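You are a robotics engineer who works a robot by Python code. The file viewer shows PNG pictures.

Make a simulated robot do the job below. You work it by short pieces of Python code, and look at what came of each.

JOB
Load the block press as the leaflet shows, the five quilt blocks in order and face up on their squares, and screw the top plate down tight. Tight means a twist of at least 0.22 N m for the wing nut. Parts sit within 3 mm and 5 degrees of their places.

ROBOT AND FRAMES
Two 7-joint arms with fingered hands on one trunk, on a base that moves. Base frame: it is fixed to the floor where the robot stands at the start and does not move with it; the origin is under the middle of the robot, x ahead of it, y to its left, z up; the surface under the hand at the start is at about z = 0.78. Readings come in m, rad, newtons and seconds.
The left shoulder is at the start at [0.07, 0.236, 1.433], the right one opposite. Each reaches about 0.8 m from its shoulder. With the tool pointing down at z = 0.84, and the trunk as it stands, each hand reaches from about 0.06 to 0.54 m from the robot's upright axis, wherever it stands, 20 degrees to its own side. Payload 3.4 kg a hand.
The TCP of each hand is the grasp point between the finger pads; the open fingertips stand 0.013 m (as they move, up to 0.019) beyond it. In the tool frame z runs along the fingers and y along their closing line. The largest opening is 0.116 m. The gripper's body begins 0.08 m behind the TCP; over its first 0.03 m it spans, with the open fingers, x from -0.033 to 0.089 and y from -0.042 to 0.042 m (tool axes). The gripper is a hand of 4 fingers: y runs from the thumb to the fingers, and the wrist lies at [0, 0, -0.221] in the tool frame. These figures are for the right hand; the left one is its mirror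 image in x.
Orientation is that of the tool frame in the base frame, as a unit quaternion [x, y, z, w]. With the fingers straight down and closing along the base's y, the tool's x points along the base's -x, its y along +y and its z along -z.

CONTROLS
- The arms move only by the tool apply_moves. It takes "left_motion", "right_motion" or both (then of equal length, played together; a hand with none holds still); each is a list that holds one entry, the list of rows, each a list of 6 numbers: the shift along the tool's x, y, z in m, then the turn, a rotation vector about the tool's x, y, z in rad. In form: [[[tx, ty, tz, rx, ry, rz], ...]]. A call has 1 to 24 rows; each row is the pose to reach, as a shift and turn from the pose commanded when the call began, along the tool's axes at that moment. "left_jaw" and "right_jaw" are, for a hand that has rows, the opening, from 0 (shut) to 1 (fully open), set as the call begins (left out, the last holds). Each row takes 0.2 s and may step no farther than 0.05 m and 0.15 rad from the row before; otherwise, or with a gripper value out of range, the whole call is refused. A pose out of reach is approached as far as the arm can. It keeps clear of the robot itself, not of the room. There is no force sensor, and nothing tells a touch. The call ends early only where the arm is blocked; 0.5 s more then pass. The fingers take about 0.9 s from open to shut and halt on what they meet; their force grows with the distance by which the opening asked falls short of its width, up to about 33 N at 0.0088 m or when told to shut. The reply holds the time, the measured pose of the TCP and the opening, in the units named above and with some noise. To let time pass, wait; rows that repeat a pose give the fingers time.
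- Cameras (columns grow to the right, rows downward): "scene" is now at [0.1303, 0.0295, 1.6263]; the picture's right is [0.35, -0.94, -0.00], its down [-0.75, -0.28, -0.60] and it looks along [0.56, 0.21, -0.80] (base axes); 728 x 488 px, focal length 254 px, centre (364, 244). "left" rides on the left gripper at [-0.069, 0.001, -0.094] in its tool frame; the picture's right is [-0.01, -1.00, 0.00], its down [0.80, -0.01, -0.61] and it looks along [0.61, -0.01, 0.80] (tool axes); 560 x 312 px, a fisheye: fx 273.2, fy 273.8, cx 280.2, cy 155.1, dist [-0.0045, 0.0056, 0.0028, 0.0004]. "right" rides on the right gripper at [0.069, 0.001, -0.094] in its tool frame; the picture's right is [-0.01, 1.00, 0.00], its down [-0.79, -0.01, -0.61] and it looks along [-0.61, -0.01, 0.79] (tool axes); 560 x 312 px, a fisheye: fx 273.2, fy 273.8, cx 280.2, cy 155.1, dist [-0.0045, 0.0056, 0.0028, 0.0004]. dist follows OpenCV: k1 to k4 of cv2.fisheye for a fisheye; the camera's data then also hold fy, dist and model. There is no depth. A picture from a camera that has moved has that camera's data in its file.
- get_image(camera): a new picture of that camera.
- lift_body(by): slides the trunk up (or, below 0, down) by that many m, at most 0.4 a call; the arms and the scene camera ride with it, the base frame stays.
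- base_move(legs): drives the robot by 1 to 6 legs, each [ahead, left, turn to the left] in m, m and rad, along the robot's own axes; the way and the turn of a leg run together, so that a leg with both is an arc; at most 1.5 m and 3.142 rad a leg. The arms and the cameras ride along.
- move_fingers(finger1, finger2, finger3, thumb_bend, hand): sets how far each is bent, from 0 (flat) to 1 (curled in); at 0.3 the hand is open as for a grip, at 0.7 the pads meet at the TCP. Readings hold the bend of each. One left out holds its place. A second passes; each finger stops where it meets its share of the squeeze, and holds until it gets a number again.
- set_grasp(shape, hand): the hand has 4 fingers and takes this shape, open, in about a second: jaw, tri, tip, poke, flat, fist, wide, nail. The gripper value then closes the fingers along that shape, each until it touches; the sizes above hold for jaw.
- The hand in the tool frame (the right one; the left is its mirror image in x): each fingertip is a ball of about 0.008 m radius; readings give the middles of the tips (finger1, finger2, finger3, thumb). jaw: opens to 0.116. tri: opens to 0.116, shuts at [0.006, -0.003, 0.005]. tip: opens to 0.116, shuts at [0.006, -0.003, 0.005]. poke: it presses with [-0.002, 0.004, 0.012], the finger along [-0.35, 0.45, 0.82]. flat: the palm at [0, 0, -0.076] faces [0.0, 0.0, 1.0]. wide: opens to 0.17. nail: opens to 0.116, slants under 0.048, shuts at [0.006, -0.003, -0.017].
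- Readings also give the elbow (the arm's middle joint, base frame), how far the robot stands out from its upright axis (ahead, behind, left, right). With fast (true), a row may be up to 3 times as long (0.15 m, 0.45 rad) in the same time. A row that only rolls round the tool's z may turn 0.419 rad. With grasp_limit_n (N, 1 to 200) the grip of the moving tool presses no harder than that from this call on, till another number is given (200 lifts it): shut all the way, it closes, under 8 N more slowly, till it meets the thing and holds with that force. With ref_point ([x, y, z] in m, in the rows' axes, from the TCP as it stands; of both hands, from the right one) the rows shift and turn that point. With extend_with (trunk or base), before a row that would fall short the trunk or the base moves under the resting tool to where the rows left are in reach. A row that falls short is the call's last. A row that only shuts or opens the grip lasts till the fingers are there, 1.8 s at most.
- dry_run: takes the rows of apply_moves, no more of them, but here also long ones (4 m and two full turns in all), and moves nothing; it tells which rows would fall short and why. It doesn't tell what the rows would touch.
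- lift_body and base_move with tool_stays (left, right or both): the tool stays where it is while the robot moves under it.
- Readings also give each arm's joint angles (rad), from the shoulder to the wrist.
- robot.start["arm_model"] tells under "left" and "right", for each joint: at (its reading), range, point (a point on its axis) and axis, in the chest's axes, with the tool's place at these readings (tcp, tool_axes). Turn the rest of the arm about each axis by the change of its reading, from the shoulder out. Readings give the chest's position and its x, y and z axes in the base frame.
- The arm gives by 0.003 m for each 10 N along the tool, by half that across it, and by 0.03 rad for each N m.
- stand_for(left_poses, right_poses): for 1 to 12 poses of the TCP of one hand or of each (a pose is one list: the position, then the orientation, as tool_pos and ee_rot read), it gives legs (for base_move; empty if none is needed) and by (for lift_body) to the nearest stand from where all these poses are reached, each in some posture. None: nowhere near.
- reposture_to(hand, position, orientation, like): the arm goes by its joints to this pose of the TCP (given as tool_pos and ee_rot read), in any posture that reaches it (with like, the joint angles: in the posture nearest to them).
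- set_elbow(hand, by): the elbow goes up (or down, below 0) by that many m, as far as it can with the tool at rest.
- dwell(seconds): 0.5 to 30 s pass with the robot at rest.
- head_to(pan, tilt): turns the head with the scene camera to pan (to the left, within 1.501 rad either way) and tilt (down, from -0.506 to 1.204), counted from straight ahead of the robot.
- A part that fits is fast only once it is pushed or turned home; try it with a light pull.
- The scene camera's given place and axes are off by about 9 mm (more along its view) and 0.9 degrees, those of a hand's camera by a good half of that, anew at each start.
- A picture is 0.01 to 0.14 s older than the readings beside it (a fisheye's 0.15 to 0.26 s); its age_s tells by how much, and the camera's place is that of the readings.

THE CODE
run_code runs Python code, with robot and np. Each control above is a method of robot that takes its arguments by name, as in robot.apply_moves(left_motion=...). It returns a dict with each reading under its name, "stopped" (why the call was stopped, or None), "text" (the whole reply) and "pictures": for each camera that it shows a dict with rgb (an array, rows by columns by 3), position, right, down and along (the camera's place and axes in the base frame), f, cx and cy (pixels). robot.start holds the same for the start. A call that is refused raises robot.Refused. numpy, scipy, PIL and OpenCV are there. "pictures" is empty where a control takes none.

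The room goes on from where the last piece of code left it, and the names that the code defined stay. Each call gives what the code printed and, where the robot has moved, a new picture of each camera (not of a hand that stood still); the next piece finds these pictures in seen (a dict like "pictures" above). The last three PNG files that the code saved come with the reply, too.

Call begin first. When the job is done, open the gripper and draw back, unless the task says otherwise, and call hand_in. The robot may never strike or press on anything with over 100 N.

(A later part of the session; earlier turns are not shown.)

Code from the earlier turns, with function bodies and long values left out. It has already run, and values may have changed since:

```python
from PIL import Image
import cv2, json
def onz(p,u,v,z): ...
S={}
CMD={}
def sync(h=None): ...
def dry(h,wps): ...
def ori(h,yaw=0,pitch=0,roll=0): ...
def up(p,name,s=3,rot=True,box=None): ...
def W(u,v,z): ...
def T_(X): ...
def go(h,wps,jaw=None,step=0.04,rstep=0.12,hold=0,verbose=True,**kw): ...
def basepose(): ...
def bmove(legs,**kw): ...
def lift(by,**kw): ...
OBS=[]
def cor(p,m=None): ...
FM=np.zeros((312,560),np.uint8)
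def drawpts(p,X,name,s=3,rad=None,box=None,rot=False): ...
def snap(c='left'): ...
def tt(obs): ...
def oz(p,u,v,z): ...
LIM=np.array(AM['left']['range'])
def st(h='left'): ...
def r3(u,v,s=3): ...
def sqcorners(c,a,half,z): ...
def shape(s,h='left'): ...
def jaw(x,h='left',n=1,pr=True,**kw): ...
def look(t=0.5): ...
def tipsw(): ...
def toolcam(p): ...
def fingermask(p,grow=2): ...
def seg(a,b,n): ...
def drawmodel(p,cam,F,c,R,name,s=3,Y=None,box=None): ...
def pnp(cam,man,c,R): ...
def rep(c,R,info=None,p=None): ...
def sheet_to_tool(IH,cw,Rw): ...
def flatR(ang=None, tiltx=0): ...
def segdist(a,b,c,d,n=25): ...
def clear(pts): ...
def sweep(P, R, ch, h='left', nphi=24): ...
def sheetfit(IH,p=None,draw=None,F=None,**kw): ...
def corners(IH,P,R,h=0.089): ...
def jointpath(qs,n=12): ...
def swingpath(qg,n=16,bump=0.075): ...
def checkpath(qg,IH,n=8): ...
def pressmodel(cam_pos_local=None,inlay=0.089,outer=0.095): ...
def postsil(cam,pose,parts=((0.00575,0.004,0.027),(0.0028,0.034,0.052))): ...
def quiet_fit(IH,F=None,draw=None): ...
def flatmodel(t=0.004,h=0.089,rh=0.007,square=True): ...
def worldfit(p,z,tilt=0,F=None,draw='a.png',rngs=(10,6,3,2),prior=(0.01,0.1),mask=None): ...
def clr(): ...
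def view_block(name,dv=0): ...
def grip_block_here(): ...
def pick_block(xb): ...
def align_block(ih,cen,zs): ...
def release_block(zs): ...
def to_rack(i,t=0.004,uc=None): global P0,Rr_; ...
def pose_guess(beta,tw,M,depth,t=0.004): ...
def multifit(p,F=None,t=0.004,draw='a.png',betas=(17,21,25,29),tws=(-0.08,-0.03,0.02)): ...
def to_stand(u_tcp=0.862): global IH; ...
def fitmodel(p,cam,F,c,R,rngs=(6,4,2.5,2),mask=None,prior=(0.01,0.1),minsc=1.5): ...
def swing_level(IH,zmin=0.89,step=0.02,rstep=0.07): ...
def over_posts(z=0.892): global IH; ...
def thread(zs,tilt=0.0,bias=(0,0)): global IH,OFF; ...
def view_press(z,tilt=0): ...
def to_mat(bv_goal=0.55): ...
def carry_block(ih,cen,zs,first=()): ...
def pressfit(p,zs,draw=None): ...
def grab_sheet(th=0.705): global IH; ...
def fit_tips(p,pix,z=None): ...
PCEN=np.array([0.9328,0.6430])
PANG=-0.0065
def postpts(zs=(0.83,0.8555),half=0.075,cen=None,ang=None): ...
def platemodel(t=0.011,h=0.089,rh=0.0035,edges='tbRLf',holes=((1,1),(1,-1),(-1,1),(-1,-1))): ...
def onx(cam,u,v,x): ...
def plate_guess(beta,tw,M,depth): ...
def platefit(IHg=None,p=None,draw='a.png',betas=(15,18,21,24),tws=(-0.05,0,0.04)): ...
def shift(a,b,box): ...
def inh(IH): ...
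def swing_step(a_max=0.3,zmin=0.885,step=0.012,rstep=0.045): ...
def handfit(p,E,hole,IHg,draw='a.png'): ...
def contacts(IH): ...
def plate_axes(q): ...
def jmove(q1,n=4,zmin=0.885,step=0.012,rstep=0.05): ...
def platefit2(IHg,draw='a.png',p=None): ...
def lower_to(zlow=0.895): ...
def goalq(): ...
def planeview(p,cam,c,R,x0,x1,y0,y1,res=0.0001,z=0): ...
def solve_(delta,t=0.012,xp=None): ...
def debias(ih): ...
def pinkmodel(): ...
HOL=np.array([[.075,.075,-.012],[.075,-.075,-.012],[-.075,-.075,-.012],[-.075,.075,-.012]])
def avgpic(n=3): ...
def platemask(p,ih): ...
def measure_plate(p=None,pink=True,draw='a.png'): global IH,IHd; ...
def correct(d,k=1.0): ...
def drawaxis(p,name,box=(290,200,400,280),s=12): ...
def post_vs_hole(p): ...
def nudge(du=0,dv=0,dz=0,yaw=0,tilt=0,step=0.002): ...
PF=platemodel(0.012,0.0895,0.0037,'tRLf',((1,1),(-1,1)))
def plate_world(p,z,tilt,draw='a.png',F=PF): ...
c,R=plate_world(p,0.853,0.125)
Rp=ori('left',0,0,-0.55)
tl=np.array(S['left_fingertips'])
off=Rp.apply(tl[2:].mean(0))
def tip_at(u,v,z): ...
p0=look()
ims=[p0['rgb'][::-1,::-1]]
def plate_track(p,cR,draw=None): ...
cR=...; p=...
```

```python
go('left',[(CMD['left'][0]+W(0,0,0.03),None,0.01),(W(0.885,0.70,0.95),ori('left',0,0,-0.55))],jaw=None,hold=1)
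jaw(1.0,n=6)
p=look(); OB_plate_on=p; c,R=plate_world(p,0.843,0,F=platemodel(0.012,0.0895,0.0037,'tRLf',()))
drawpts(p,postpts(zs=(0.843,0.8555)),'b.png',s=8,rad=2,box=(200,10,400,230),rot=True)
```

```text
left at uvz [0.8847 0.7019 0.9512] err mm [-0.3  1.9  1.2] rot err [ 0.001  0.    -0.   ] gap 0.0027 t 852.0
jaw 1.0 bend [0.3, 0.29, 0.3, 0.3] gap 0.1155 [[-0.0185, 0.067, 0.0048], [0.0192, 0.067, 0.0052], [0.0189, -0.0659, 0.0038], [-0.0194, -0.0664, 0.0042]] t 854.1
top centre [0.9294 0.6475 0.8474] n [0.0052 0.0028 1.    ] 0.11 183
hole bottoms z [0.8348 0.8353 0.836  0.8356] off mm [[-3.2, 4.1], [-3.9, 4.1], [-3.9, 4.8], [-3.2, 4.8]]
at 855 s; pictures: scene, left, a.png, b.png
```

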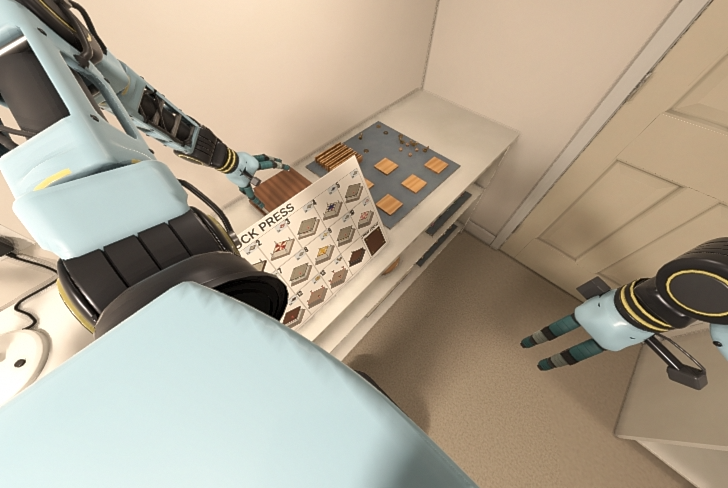

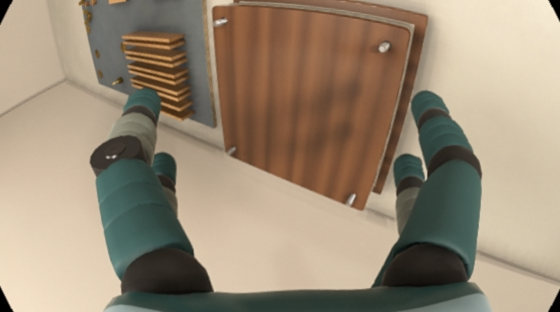

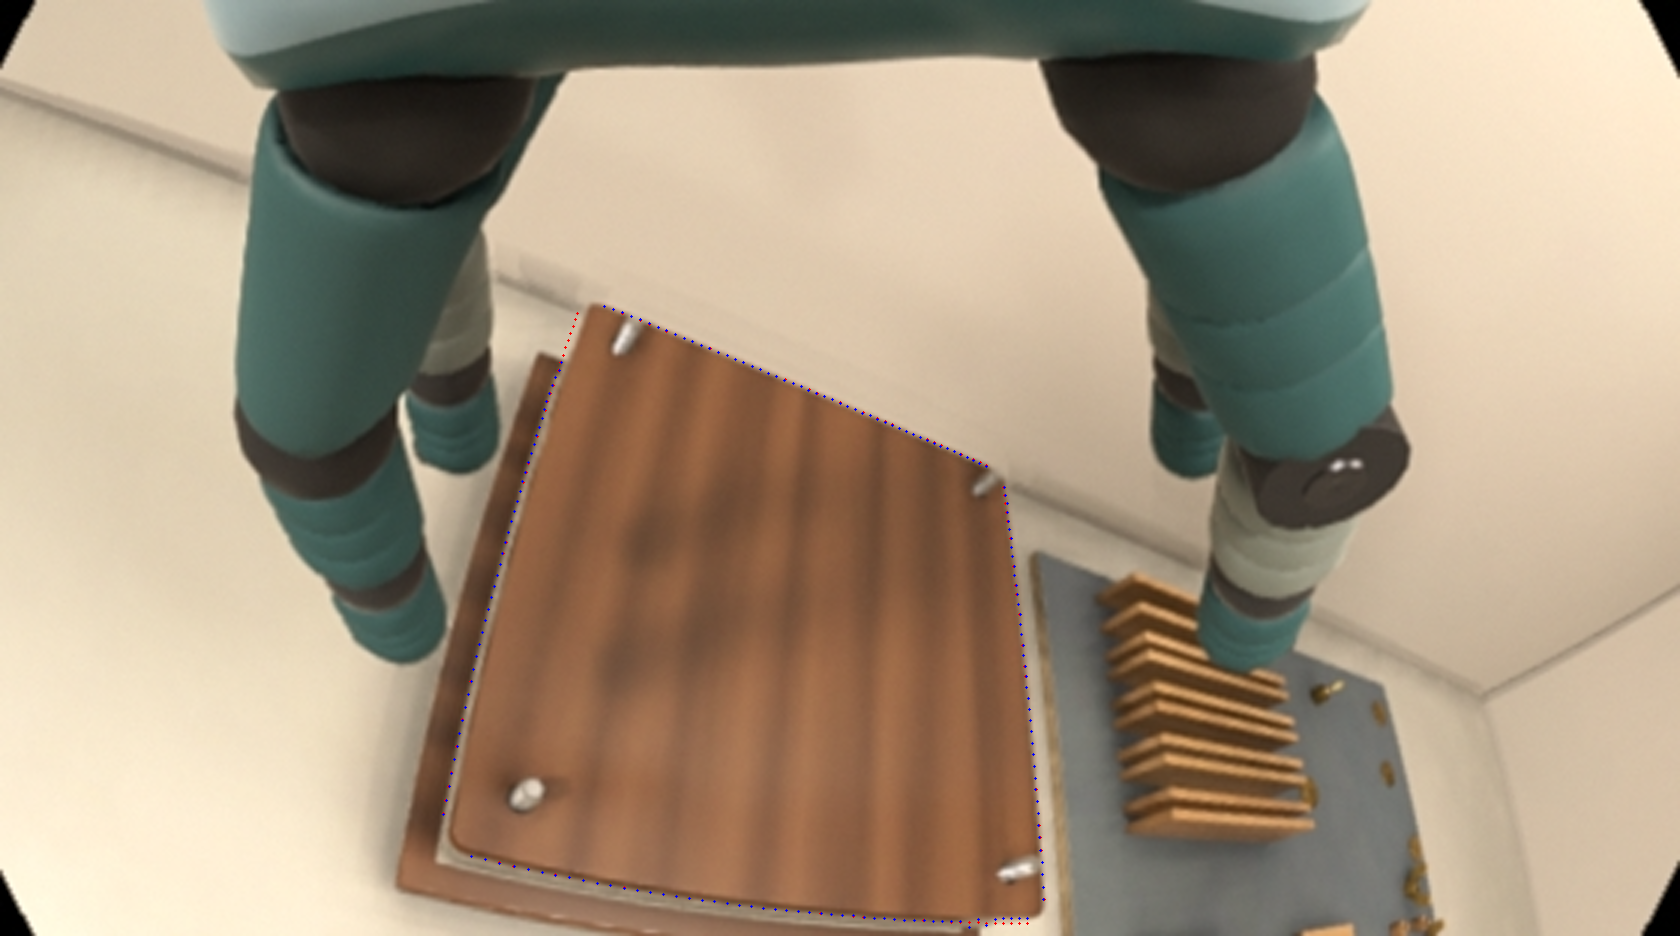

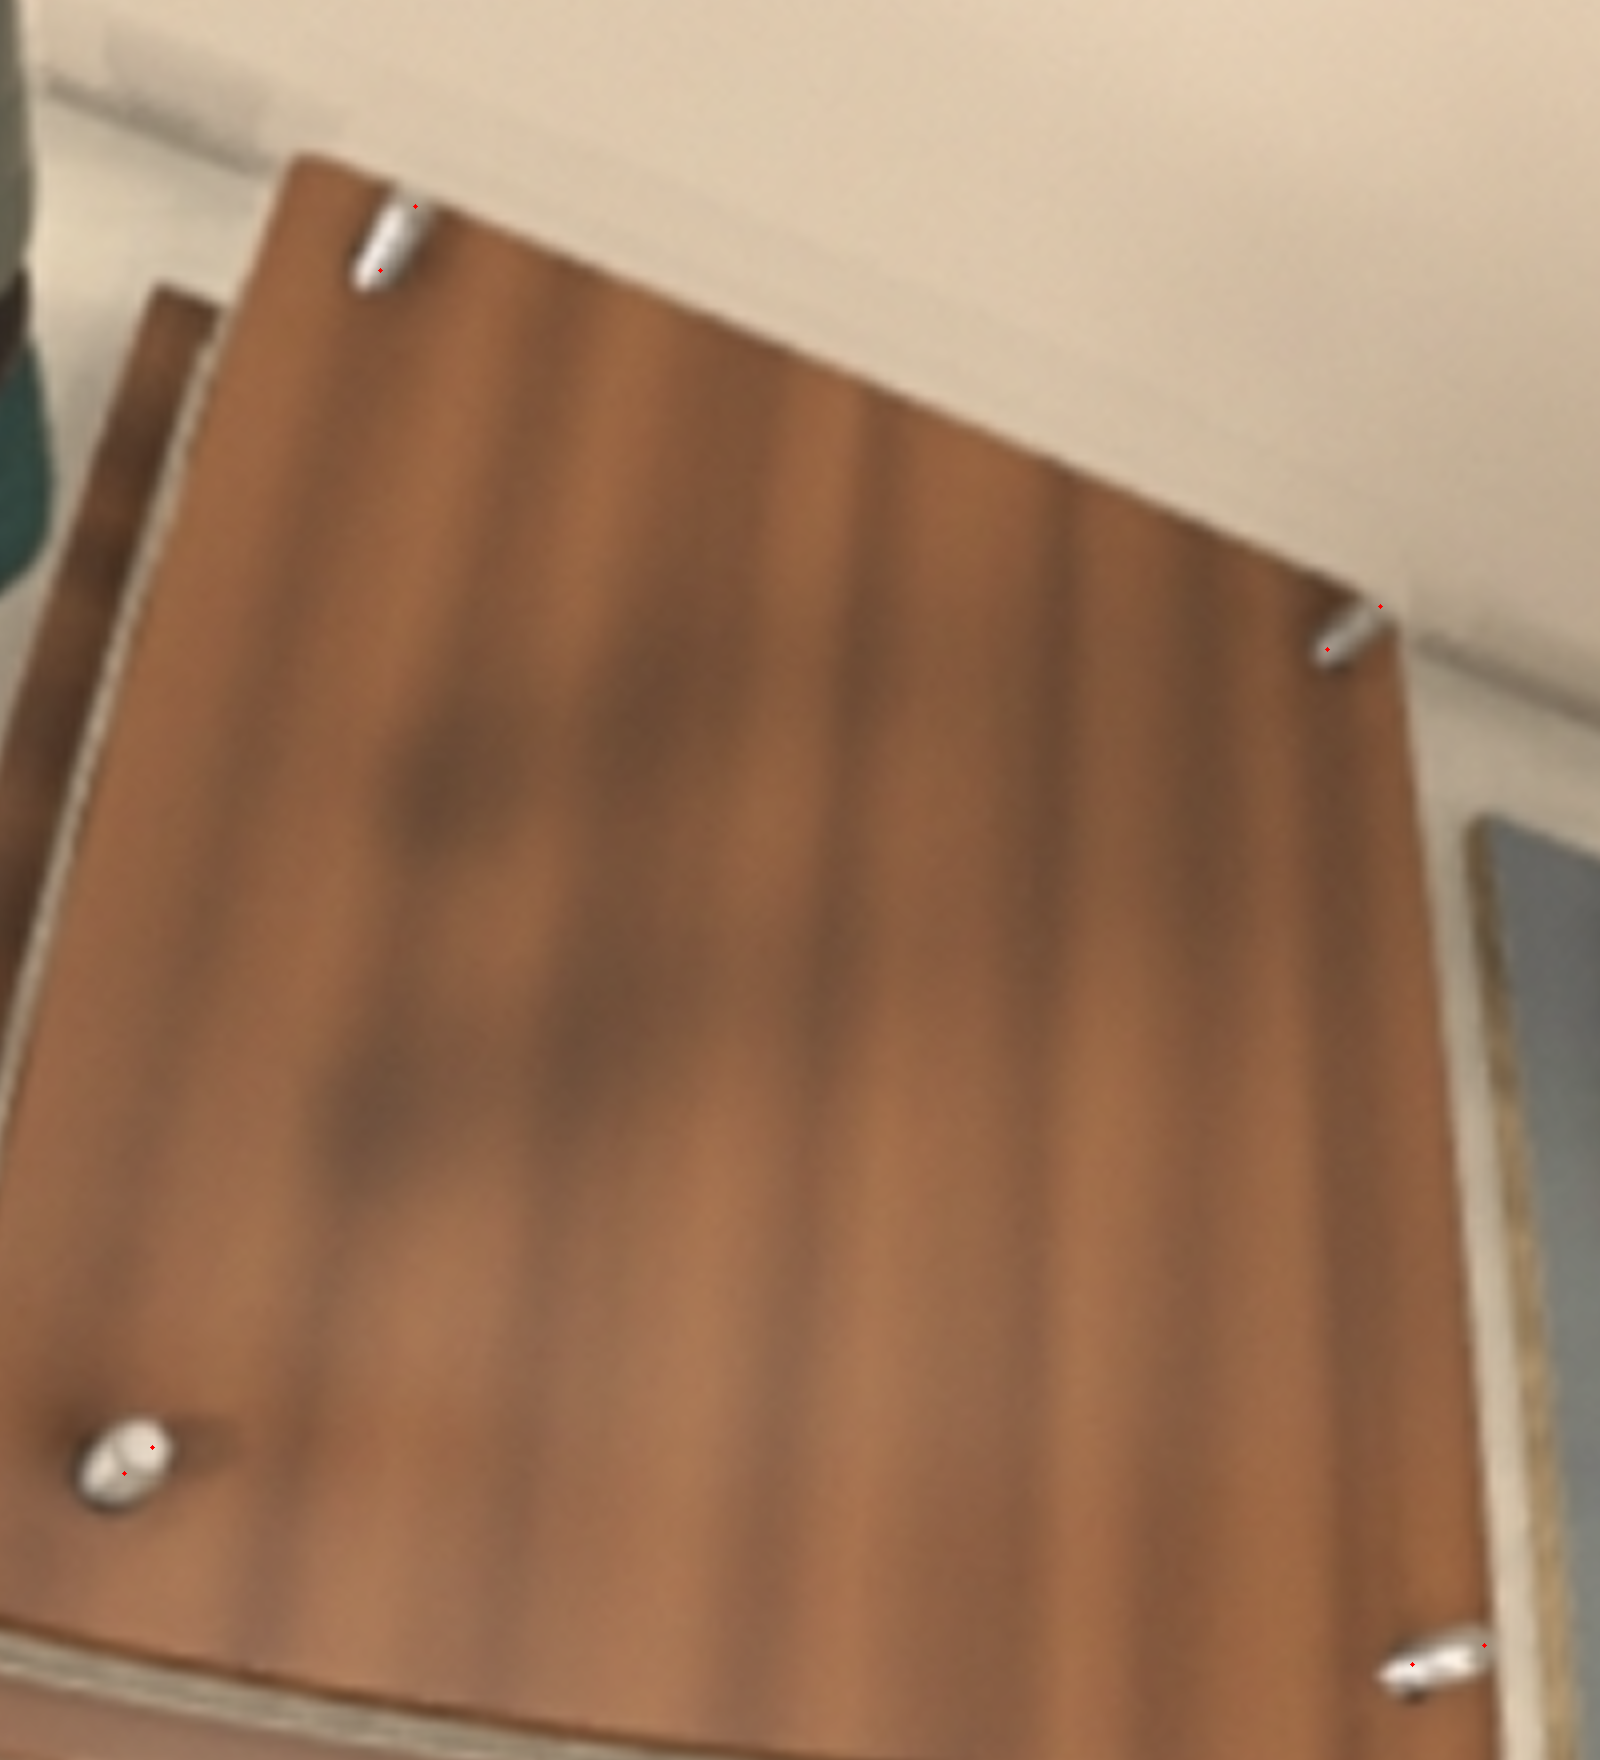

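```python
xt=fit_tips(p,[(636,320),(997,474),(534,788),(1030,865)])
to_mat(0.545)
print(LIM, T_(S['right_tool_pos']), T_(S['right_elbow']), S['stands out'])
ps=snap('scene'); Image.fromarray(cv2.resize(ps['rgb'],None,fx=2,fy=2,interpolation=cv2.INTER_CUBIC)).save('a.png')
```

```text
[ 0.9329  0.6437 -0.012   0.8551] [ 0.3 -1.   0.1 -0.2  0.5  0.6 -1.2  0.2  0. ]
chest [0.2575 1.0309 1.3855]
left at uvz [0.8292 0.771  1.0451] err mm [-0.8  1.   0.1] rot err [-0.002 -0.001 -0.   ] gap 0.1155 t 858.3
q [-0.609, 2.471, -0.89, 1.934, 0.693, 0.255, 1.438] elbow [0.678  0.8321 1.5396] chest z 1.3856
base u,v,h [ 0.2489  0.5531 -1.585 ] t 861.8
[0.8166 0.2891 1.0453]
[0.74 0.28 1.04] [0.8683 0.3013 1.0709]
left at [0.7387 0.2937 1.0402] q [0.592, 2.018, -1.295, 2.087, 1.611, -0.836, 0.131] elbow [0.7375 0.523  1.465 ] t 864.1
[[-1.1519  2.9671]
 [-0.4014  2.5656]
 [-2.5656  2.5656]
 [ 0.0349  2.5133]
 [-2.8623  2.8623]
 [-2.0071  2.0071]
 [-3.002   3.002 ]] [0.1143 0.1318 1.1367] [-0.1464  0.2777  1.2986] [0.504, 0.263, 0.566, 0.456]
at 864 s; pictures: scene, right, left, a.png
```

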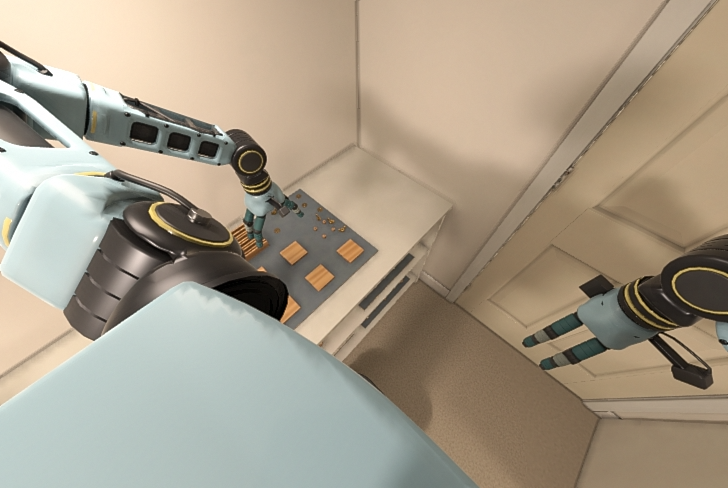

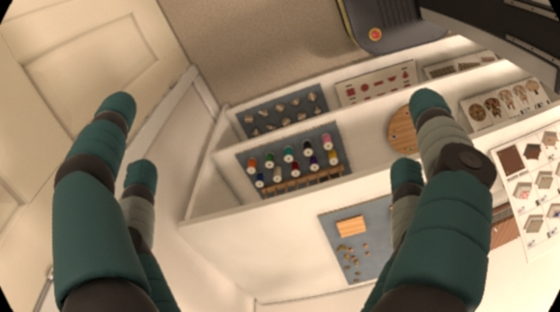

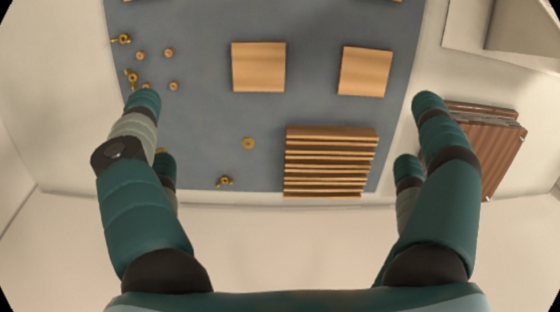

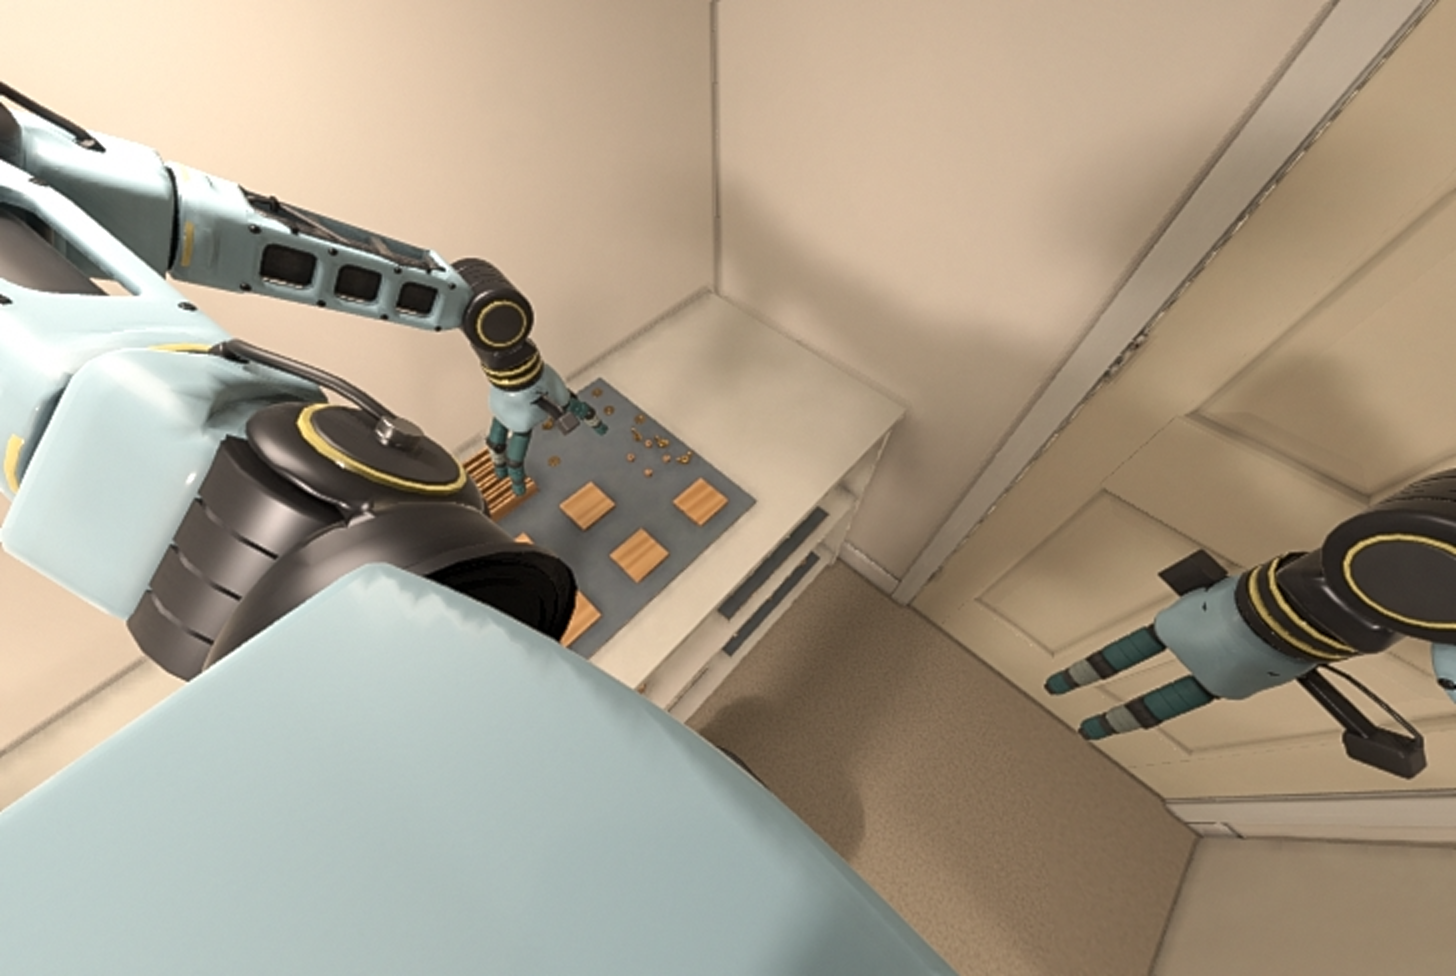

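```python
for nm,q,z in (('door floor',(912,607),0),('door floor',(1165,800),0),('skirt',(845,560),0),('sb corner',(905,412),0.78),('sb back corner',(710,290),0.78),('back edge',(575,375),0.78),('other',(1200,840),0),('other top',(1200,840),0.7)):
    print(nm,tt(ps,q[0]/2,q[1]/2,z) if False else T_(onz(ps,q[0]/2,q[1]/2,z)))
print(basepose())
print(T_(S['right_tool_pos']),S['right_joint angles'])
```

```text
door floor [ 0.2328 -0.359   0.    ]
door floor [-0.538  -0.3489  0.    ]
skirt [ 0.4859 -0.35    0.    ]
sb corner [ 0.4918 -0.3091  0.78  ]
sb back corner [ 1.0573 -0.3285  0.78  ]
back edge [1.0745 0.0775 0.78  ]
other [-0.6325 -0.3174  0.    ]
other top [-0.2185  0.022   0.7   ]
[ 0.2489  0.5531 -1.585 ]
[0.1143 0.1318 1.1367] [1.138, 0.681, -1.166, 1.96, 1.3, -1.805, -1.592]
at 864 s; pictures: none, as the robot has not moved
```

```python
print(S['trunk travel left (down, up)'])
sync('right'); Pr,Rr=CMD['right']
print(dry('right',[(Pr+W(0,0.10,0),Rr)])['text'][:200])
go('right',[(Pr+W(0,0.10,0),Rr)],hold=1); print(S['stands out'],S['right_joint angles'],T_(S['right_elbow']))
bu,bv,bh=basepose(); bmove([[bv-0.33,0.252-bu,-1.582-bh]])
go('left',[(W(0.83,0.12,1.0),ori('left',0))],hold=1); st()
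lift(1.27-S['chest position'][2]); st()
p=look(); OB_parts=p; up(p,'a.png',3,True)
```

```text
[-0.892, 0.048]
every row is in reach
right fingertips at the last pose, as now bent (base frame): [[0.147, 0.288, 1.133], [0.181, 0.271, 1.133], [0.121, 0.154, 1.134], [0.087, 0.171, 1.134]]
every row is in reach
right fingertips at the last pose, as now bent (base frame): [[0.147, 0.288, 1.133], [0.181, 0.271, 1.133], [0.121, 0.154, 1.134], [0.087, 0.171, 1.134]]
right at uvz [0.1166 0.2317 1.1385] err mm [ 2.3 -0.1  1.8] rot err [ 0.001  0.004 -0.002] gap 0.116 t 865.4
[0.404, 0.263, 0.566, 0.485] [1.093, 0.817, -1.216, 2.353, 1.332, -1.792, -1.319] [-0.1784  0.3023  1.3007]
base u,v,h [ 0.2448  0.3333 -1.583 ] t 868.0
left at uvz [0.8303 0.1189 1.0006] err mm [ 0.3 -1.1  0.6] rot err [ 0.002  0.    -0.003] gap 0.1155 t 869.5
q [0.6, 1.967, -1.511, 1.772, 1.836, -0.682, -0.302] elbow [0.7446 0.3024 1.4528] chest z 1.3873
chest [0.2461 0.3316 1.2724]
q [0.607, 1.962, -1.518, 1.772, 1.827, -0.682, -0.295] elbow [0.7443 0.3002 1.3356] chest z 1.2724
at 872 s; pictures: scene, right, left, a.png
```

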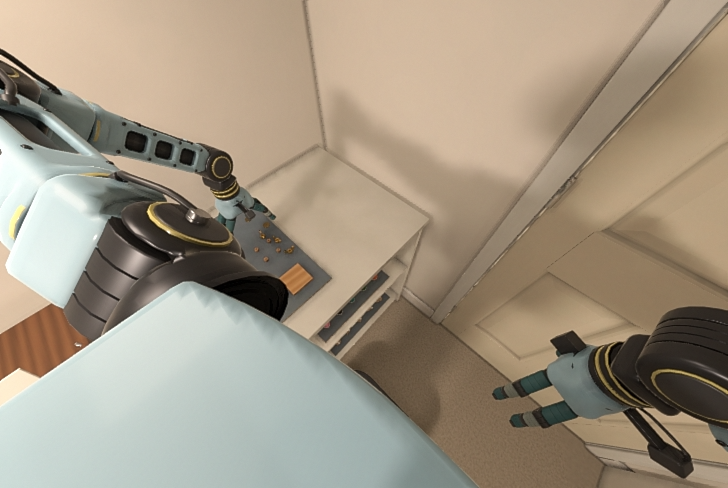

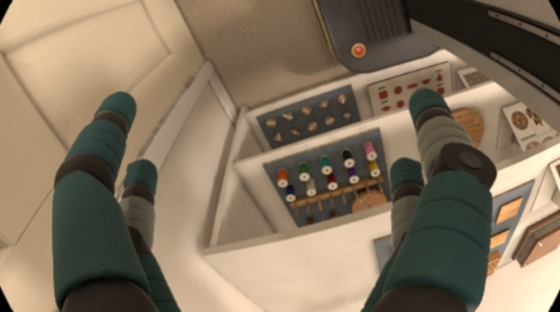

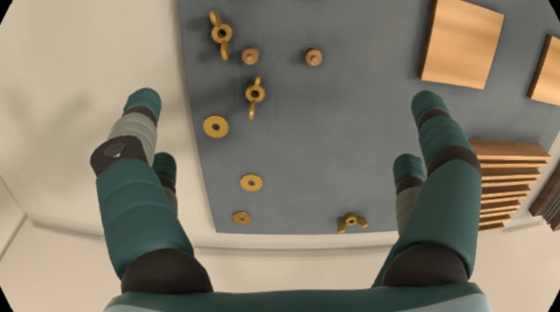

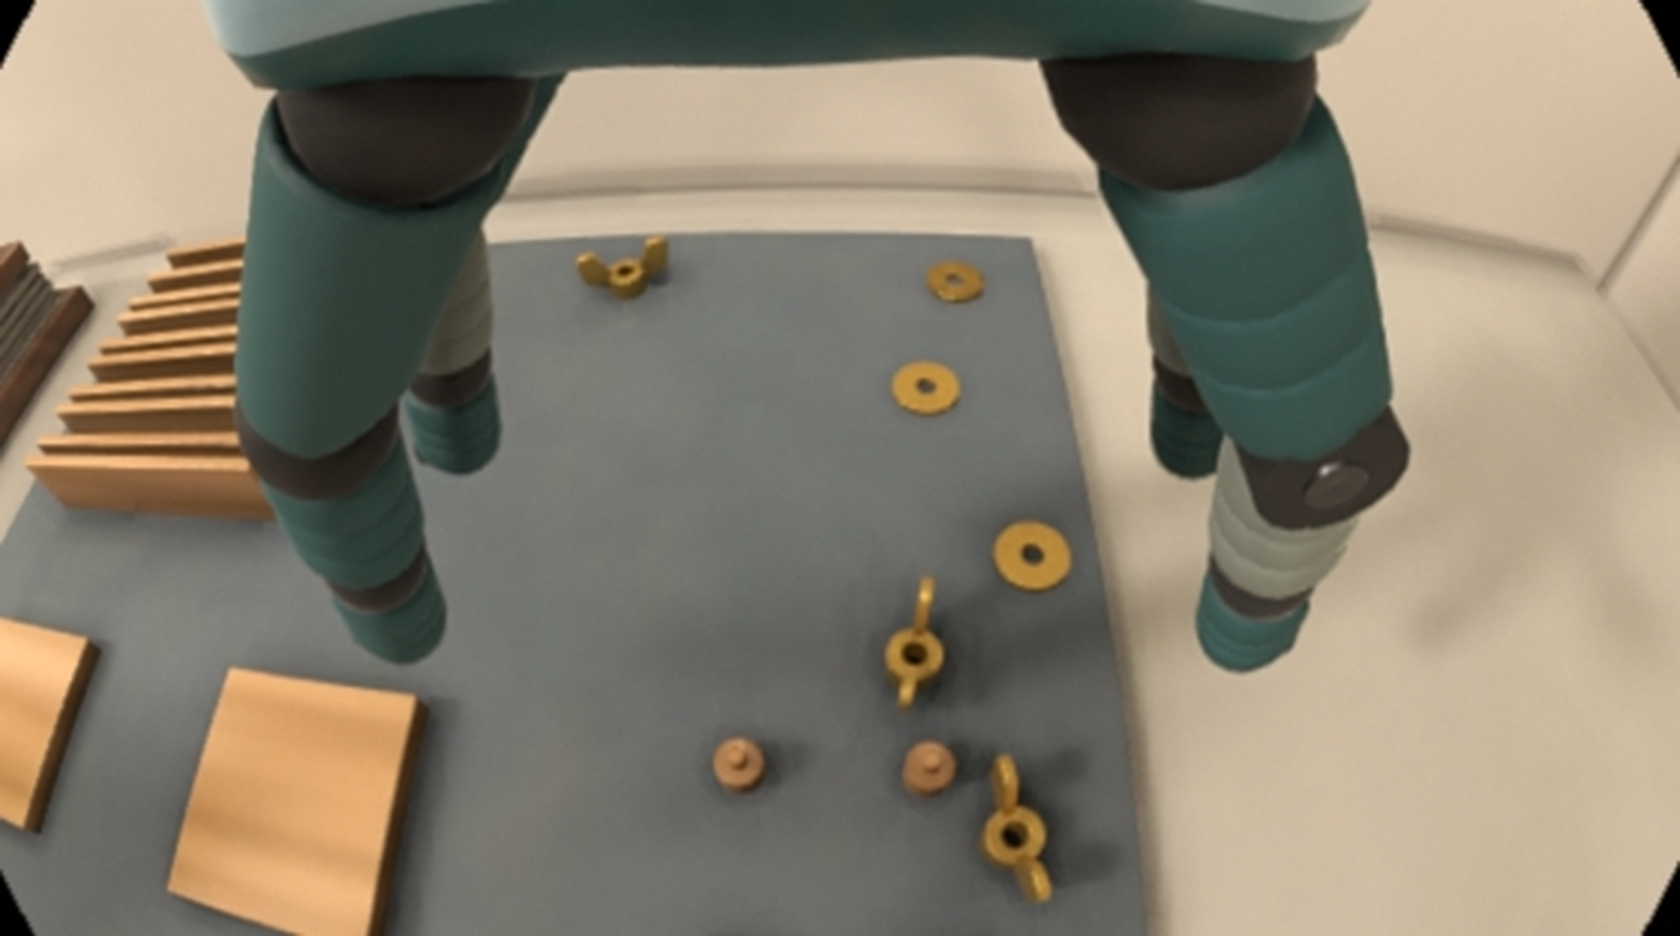

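```python
shape('nail'); ims=[]
for j in (0.35,0.27,0.19,0.05):
    jaw(j,n=6); p=look(0.3); ims.append(p['rgb'][::-1,::-1])
Image.fromarray(cv2.resize(np.vstack([np.hstack(ims[:2]),np.hstack(ims[2:])]),None,fx=1.5,fy=1.5,interpolation=cv2.INTER_CUBIC)).save('a.png')
up(OBS[-2],'b.png',3,True)
```

```text
nail bend [0.3, 0.3, 0.3, 0.3] gap 0.1155 [[-0.0185, 0.067, 0.0048], [0.0189, 0.0658, 0.0054], [0.0189, -0.0659, 0.0038], [-0.0194, -0.0664, 0.0042]]
jaw 0.35 bend [0.6, 0.6, 0.6, 0.48] gap 0.0406 [[-0.0197, 0.0265, -0.0149], [0.0185, 0.026, -0.0159], [0.0192, -0.0259, -0.0148], [-0.0194, -0.0262, -0.0157]] t 875.6
Traceback (most recent call last):
  File "code158", line 3, in <module>
    jaw(j,n=6); p=look(0.3); ims.append(p['rgb'][::-1,::-1])
                  ~~~~^^^^^
  File "code36", line 4, in look
    settle(t); return snap()
    ~~~~~~^^^
  File "code36", line 2, in settle
    def settle(t=0.5): return upd(robot.dwell(seconds=t))
                                  ~~~~~~~~~~~^^^^^^^^^^^
Refused: 0.3 is not a number from 0.5 to 30
at 876 s; pictures: scene, left
```

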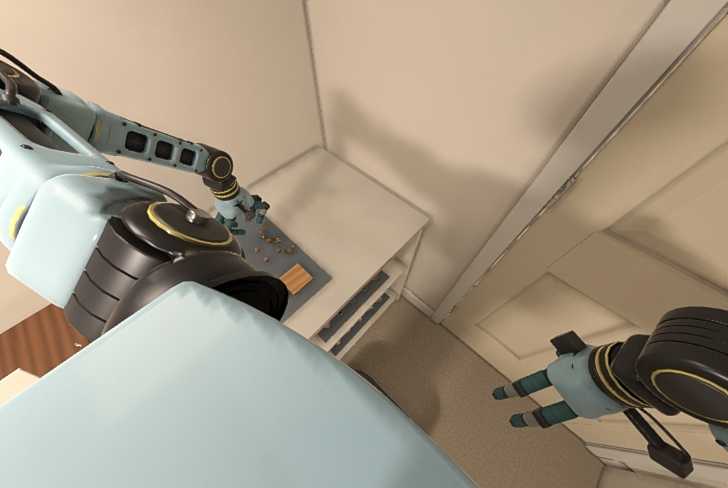

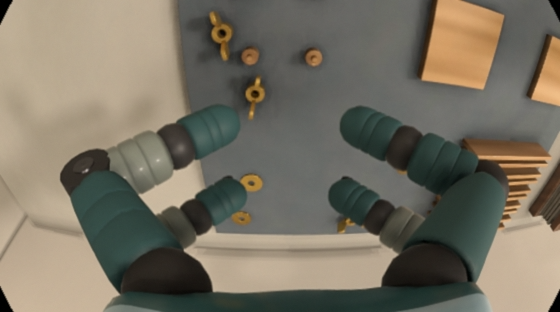

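```python
ims=[]
for j in (0.27,0.19,0.10,0.0):
    jaw(j,n=6); p=look(0.5); ims.append(p['rgb'][::-1,::-1])
Image.fromarray(cv2.resize(np.vstack([np.hstack(ims[:2]),np.hstack(ims[2:])]),None,fx=1.5,fy=1.5,interpolation=cv2.INTER_CUBIC)).save('a.png')
up(OBS[-3],'b.png',3,True)
pr=snap('right'); ps=snap('scene'); up(ps,'c.png',8,False,box=(190,150,310,270))
```

```text
jaw 0.27 bend [0.63, 0.63, 0.63, 0.48] gap 0.0313 [[-0.0189, 0.0232, -0.0166], [0.0186, 0.0225, -0.0175], [0.0191, -0.024, -0.0175], [-0.0188, -0.0233, -0.0173]] t 877.2
jaw 0.19 bend [0.68, 0.67, 0.68, 0.48] gap 0.0222 [[-0.0192, 0.0187, -0.018], [0.0193, 0.0196, -0.0176], [0.019, -0.0194, -0.0183], [-0.0192, -0.0191, -0.0173]] t 879.5
jaw 0.1 bend [0.72, 0.72, 0.72, 0.48] gap 0.0115 [[-0.0191, 0.0146, -0.0183], [0.0196, 0.0139, -0.0181], [0.0193, -0.0142, -0.0179], [-0.0183, -0.013, -0.0169]] t 881.6
jaw 0.0 bend [0.77, 0.77, 0.77, 0.57] gap 0.0 [[-0.0195, 0.0052, -0.0186], [0.0183, 0.0054, -0.0192], [0.019, -0.0041, -0.0195], [-0.0188, -0.0044, -0.0183]] t 883.9
at 884 s; pictures: scene, left, a.png, b.png, c.png
```

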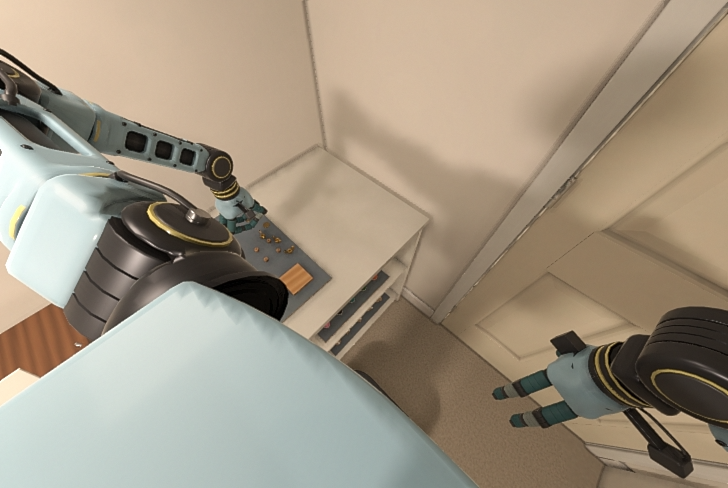

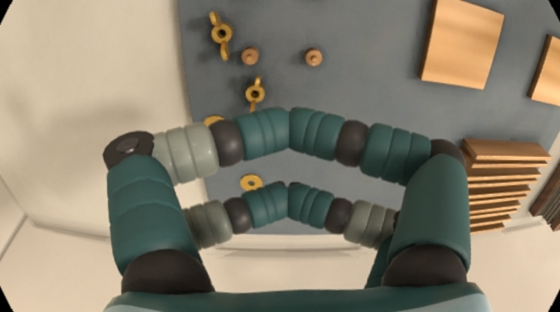

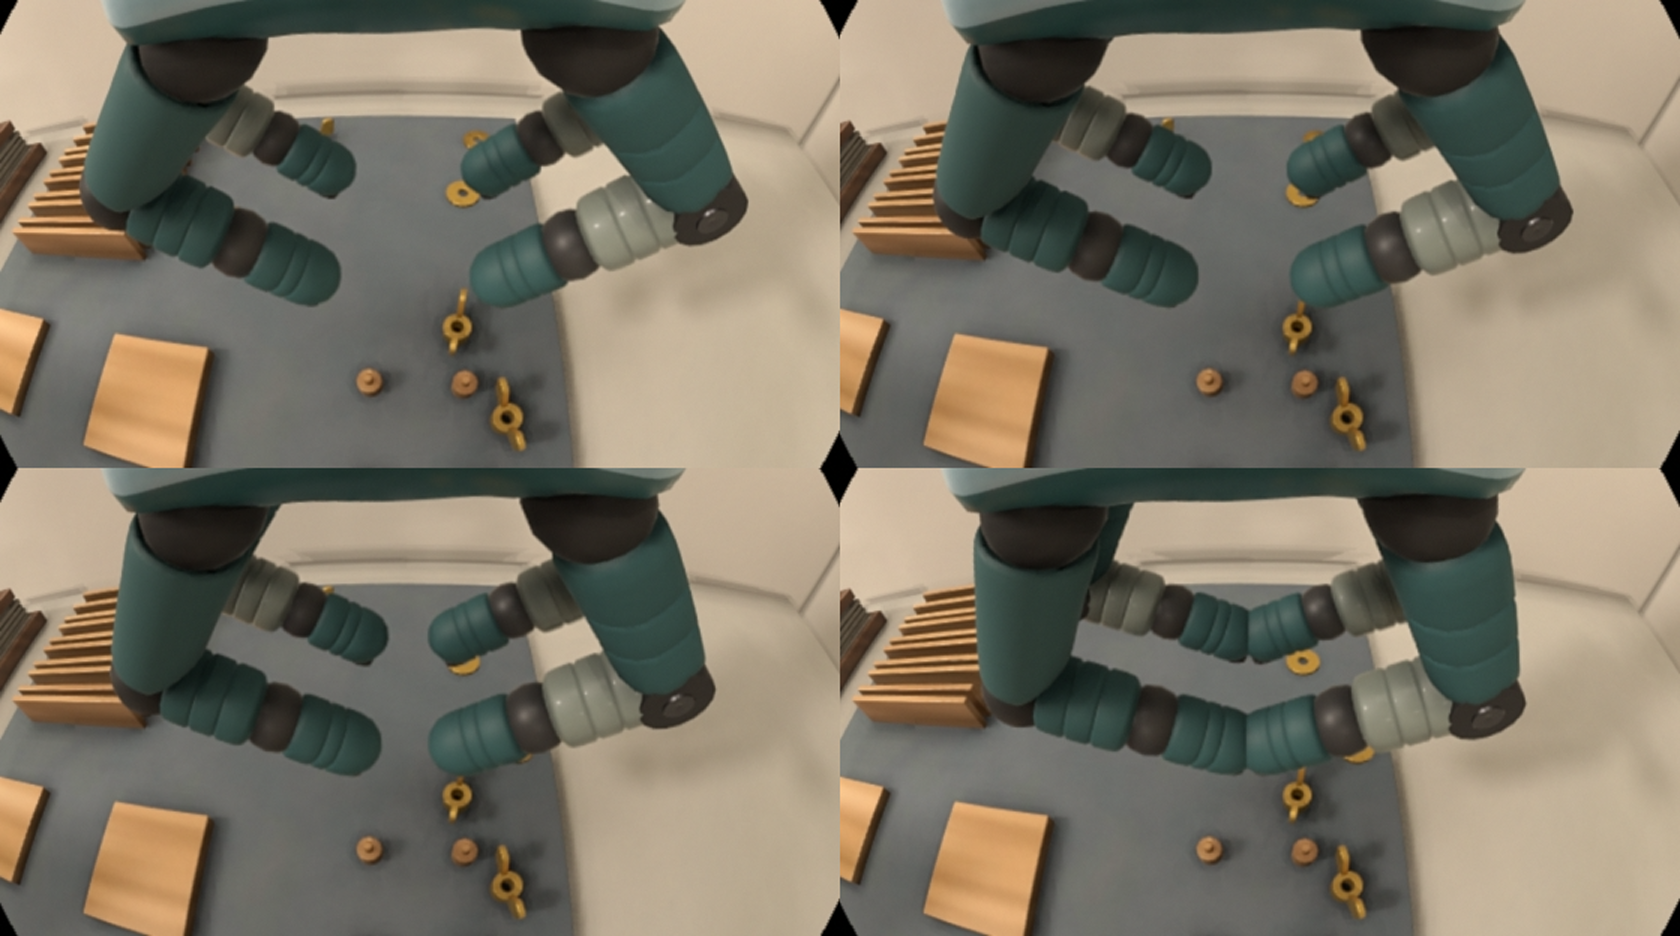

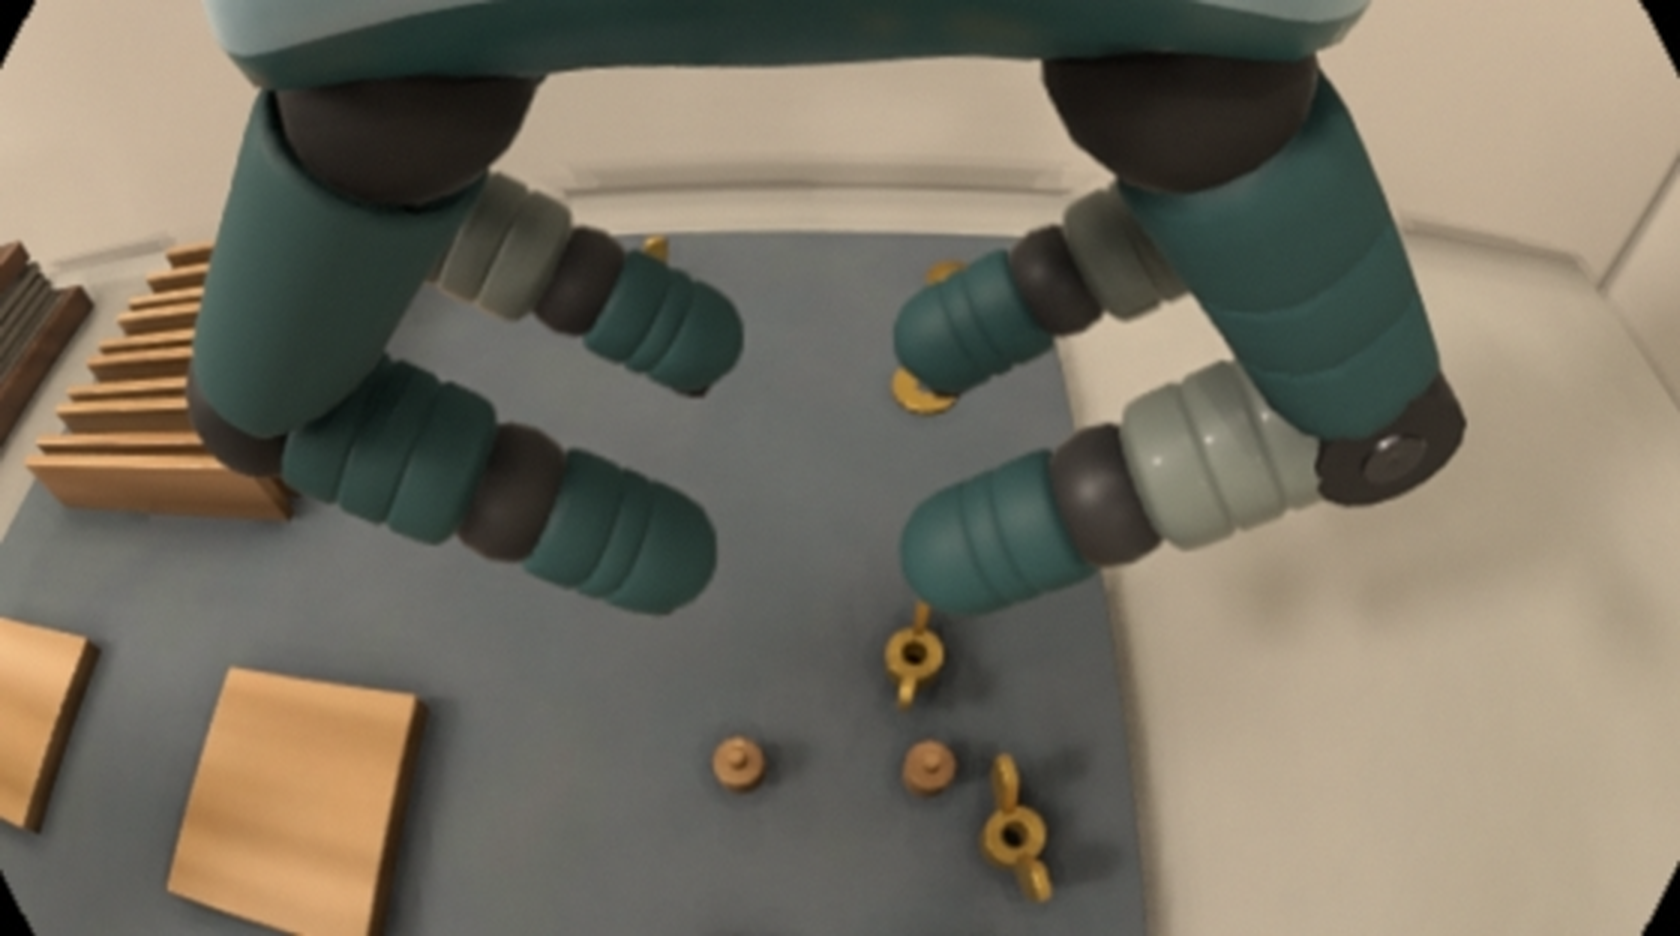

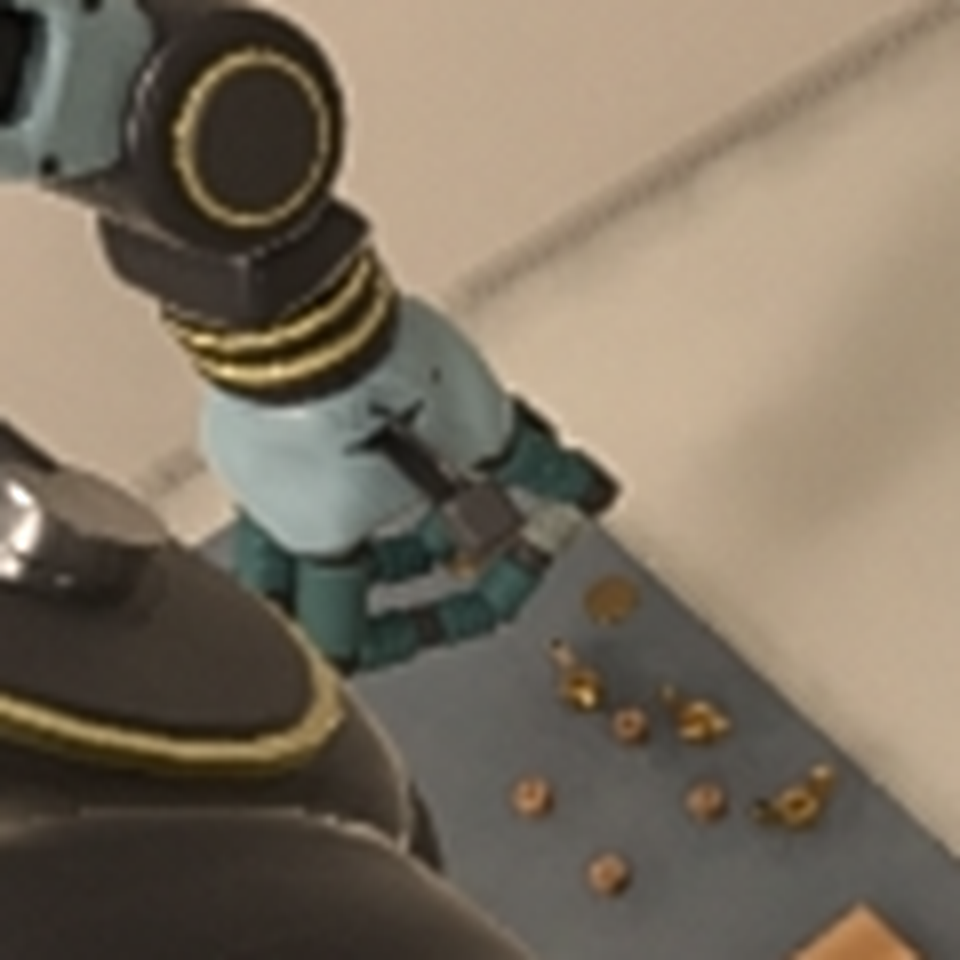

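```python
p=OB_parts
for nm,q,z in (('w1',(1032,555),0.7905),('w2',(926,386),0.7905),('w3',(955,281),0.7905),('n1',(915,654),0.798),('n2',(1014,836),0.798),('n3',(626,271),0.798),('peg',(737,757),0.80),('peg',(930,762),0.80),('matedge',(1100,550),0.789),('matedge',(1032,240),0.789),('wall',(830,186),0.78),('wall',(600,190),0.78)):
    print(nm,oz(p,*r3(*q),z))
p=OBS[-5]; cam=toolcam(p)
for nm,q,x in (('f3 nail',(705,392),0.015),('f3 PIP',(250,420),-0.019),('f1 PIP',(1395,455),-0.019),('f1 DIP',(1105,495),-0.019),('f1 tip',(965,548),-0.019)): print(nm,onx(cam,*r3(*q),x))
jaw(0.27,n=6)
Rw_=ori('left',-np.pi/2)
go('left',[(W(0.88,0.20,0.88),ori('left',-0.8)),(W(0.92,0.263,0.84),Rw_)],hold=1); st()
p=look(); up(p,'a.png',3,True); OB_w0a=p
```

```text
w1 [0.8781 0.0625 0.7905]
w2 [0.9426 0.0888 0.7905]
w3 [0.9968 0.0741 0.7905]
n1 [0.8449 0.0978 0.798 ]
n2 [0.7978 0.0767 0.798 ]
n3 [0.9956 0.1966 0.798 ]
peg [0.8171 0.1402 0.8   ]
peg [0.816  0.0955 0.8   ]
matedge [0.8803 0.0415 0.789 ]
matedge [1.0266 0.0392 0.789 ]
wall [1.0781 0.1218 0.78  ]
wall [1.082  0.2302 0.78  ]
f3 nail [ 0.015  -0.0176 -0.0097]
f3 PIP [-0.019  -0.0643 -0.0435]
f1 PIP [-0.019   0.0685 -0.0377]
f1 DIP [-0.019   0.0326 -0.0301]
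f1 tip [-0.019   0.0181 -0.0195]
jaw 0.27 bend [0.63, 0.63, 0.63, 0.48] gap 0.0311 [[-0.0189, 0.0236, -0.0171], [0.019, 0.0242, -0.0176], [0.0193, -0.0233, -0.0171], [-0.0193, -0.0245, -0.0169]] t 886.4
left at uvz [0.9205 0.2627 0.8412] err mm [ 0.5 -0.3  1.2] rot err [-0.001  0.001  0.004] gap 0.0311 t 889.8
q [1.168, 2.002, -2.231, 1.353, 2.168, -0.658, -2.566] elbow [0.74   0.3516 1.2934] chest z 1.2724
at 890 s; pictures: scene, left, a.png
```

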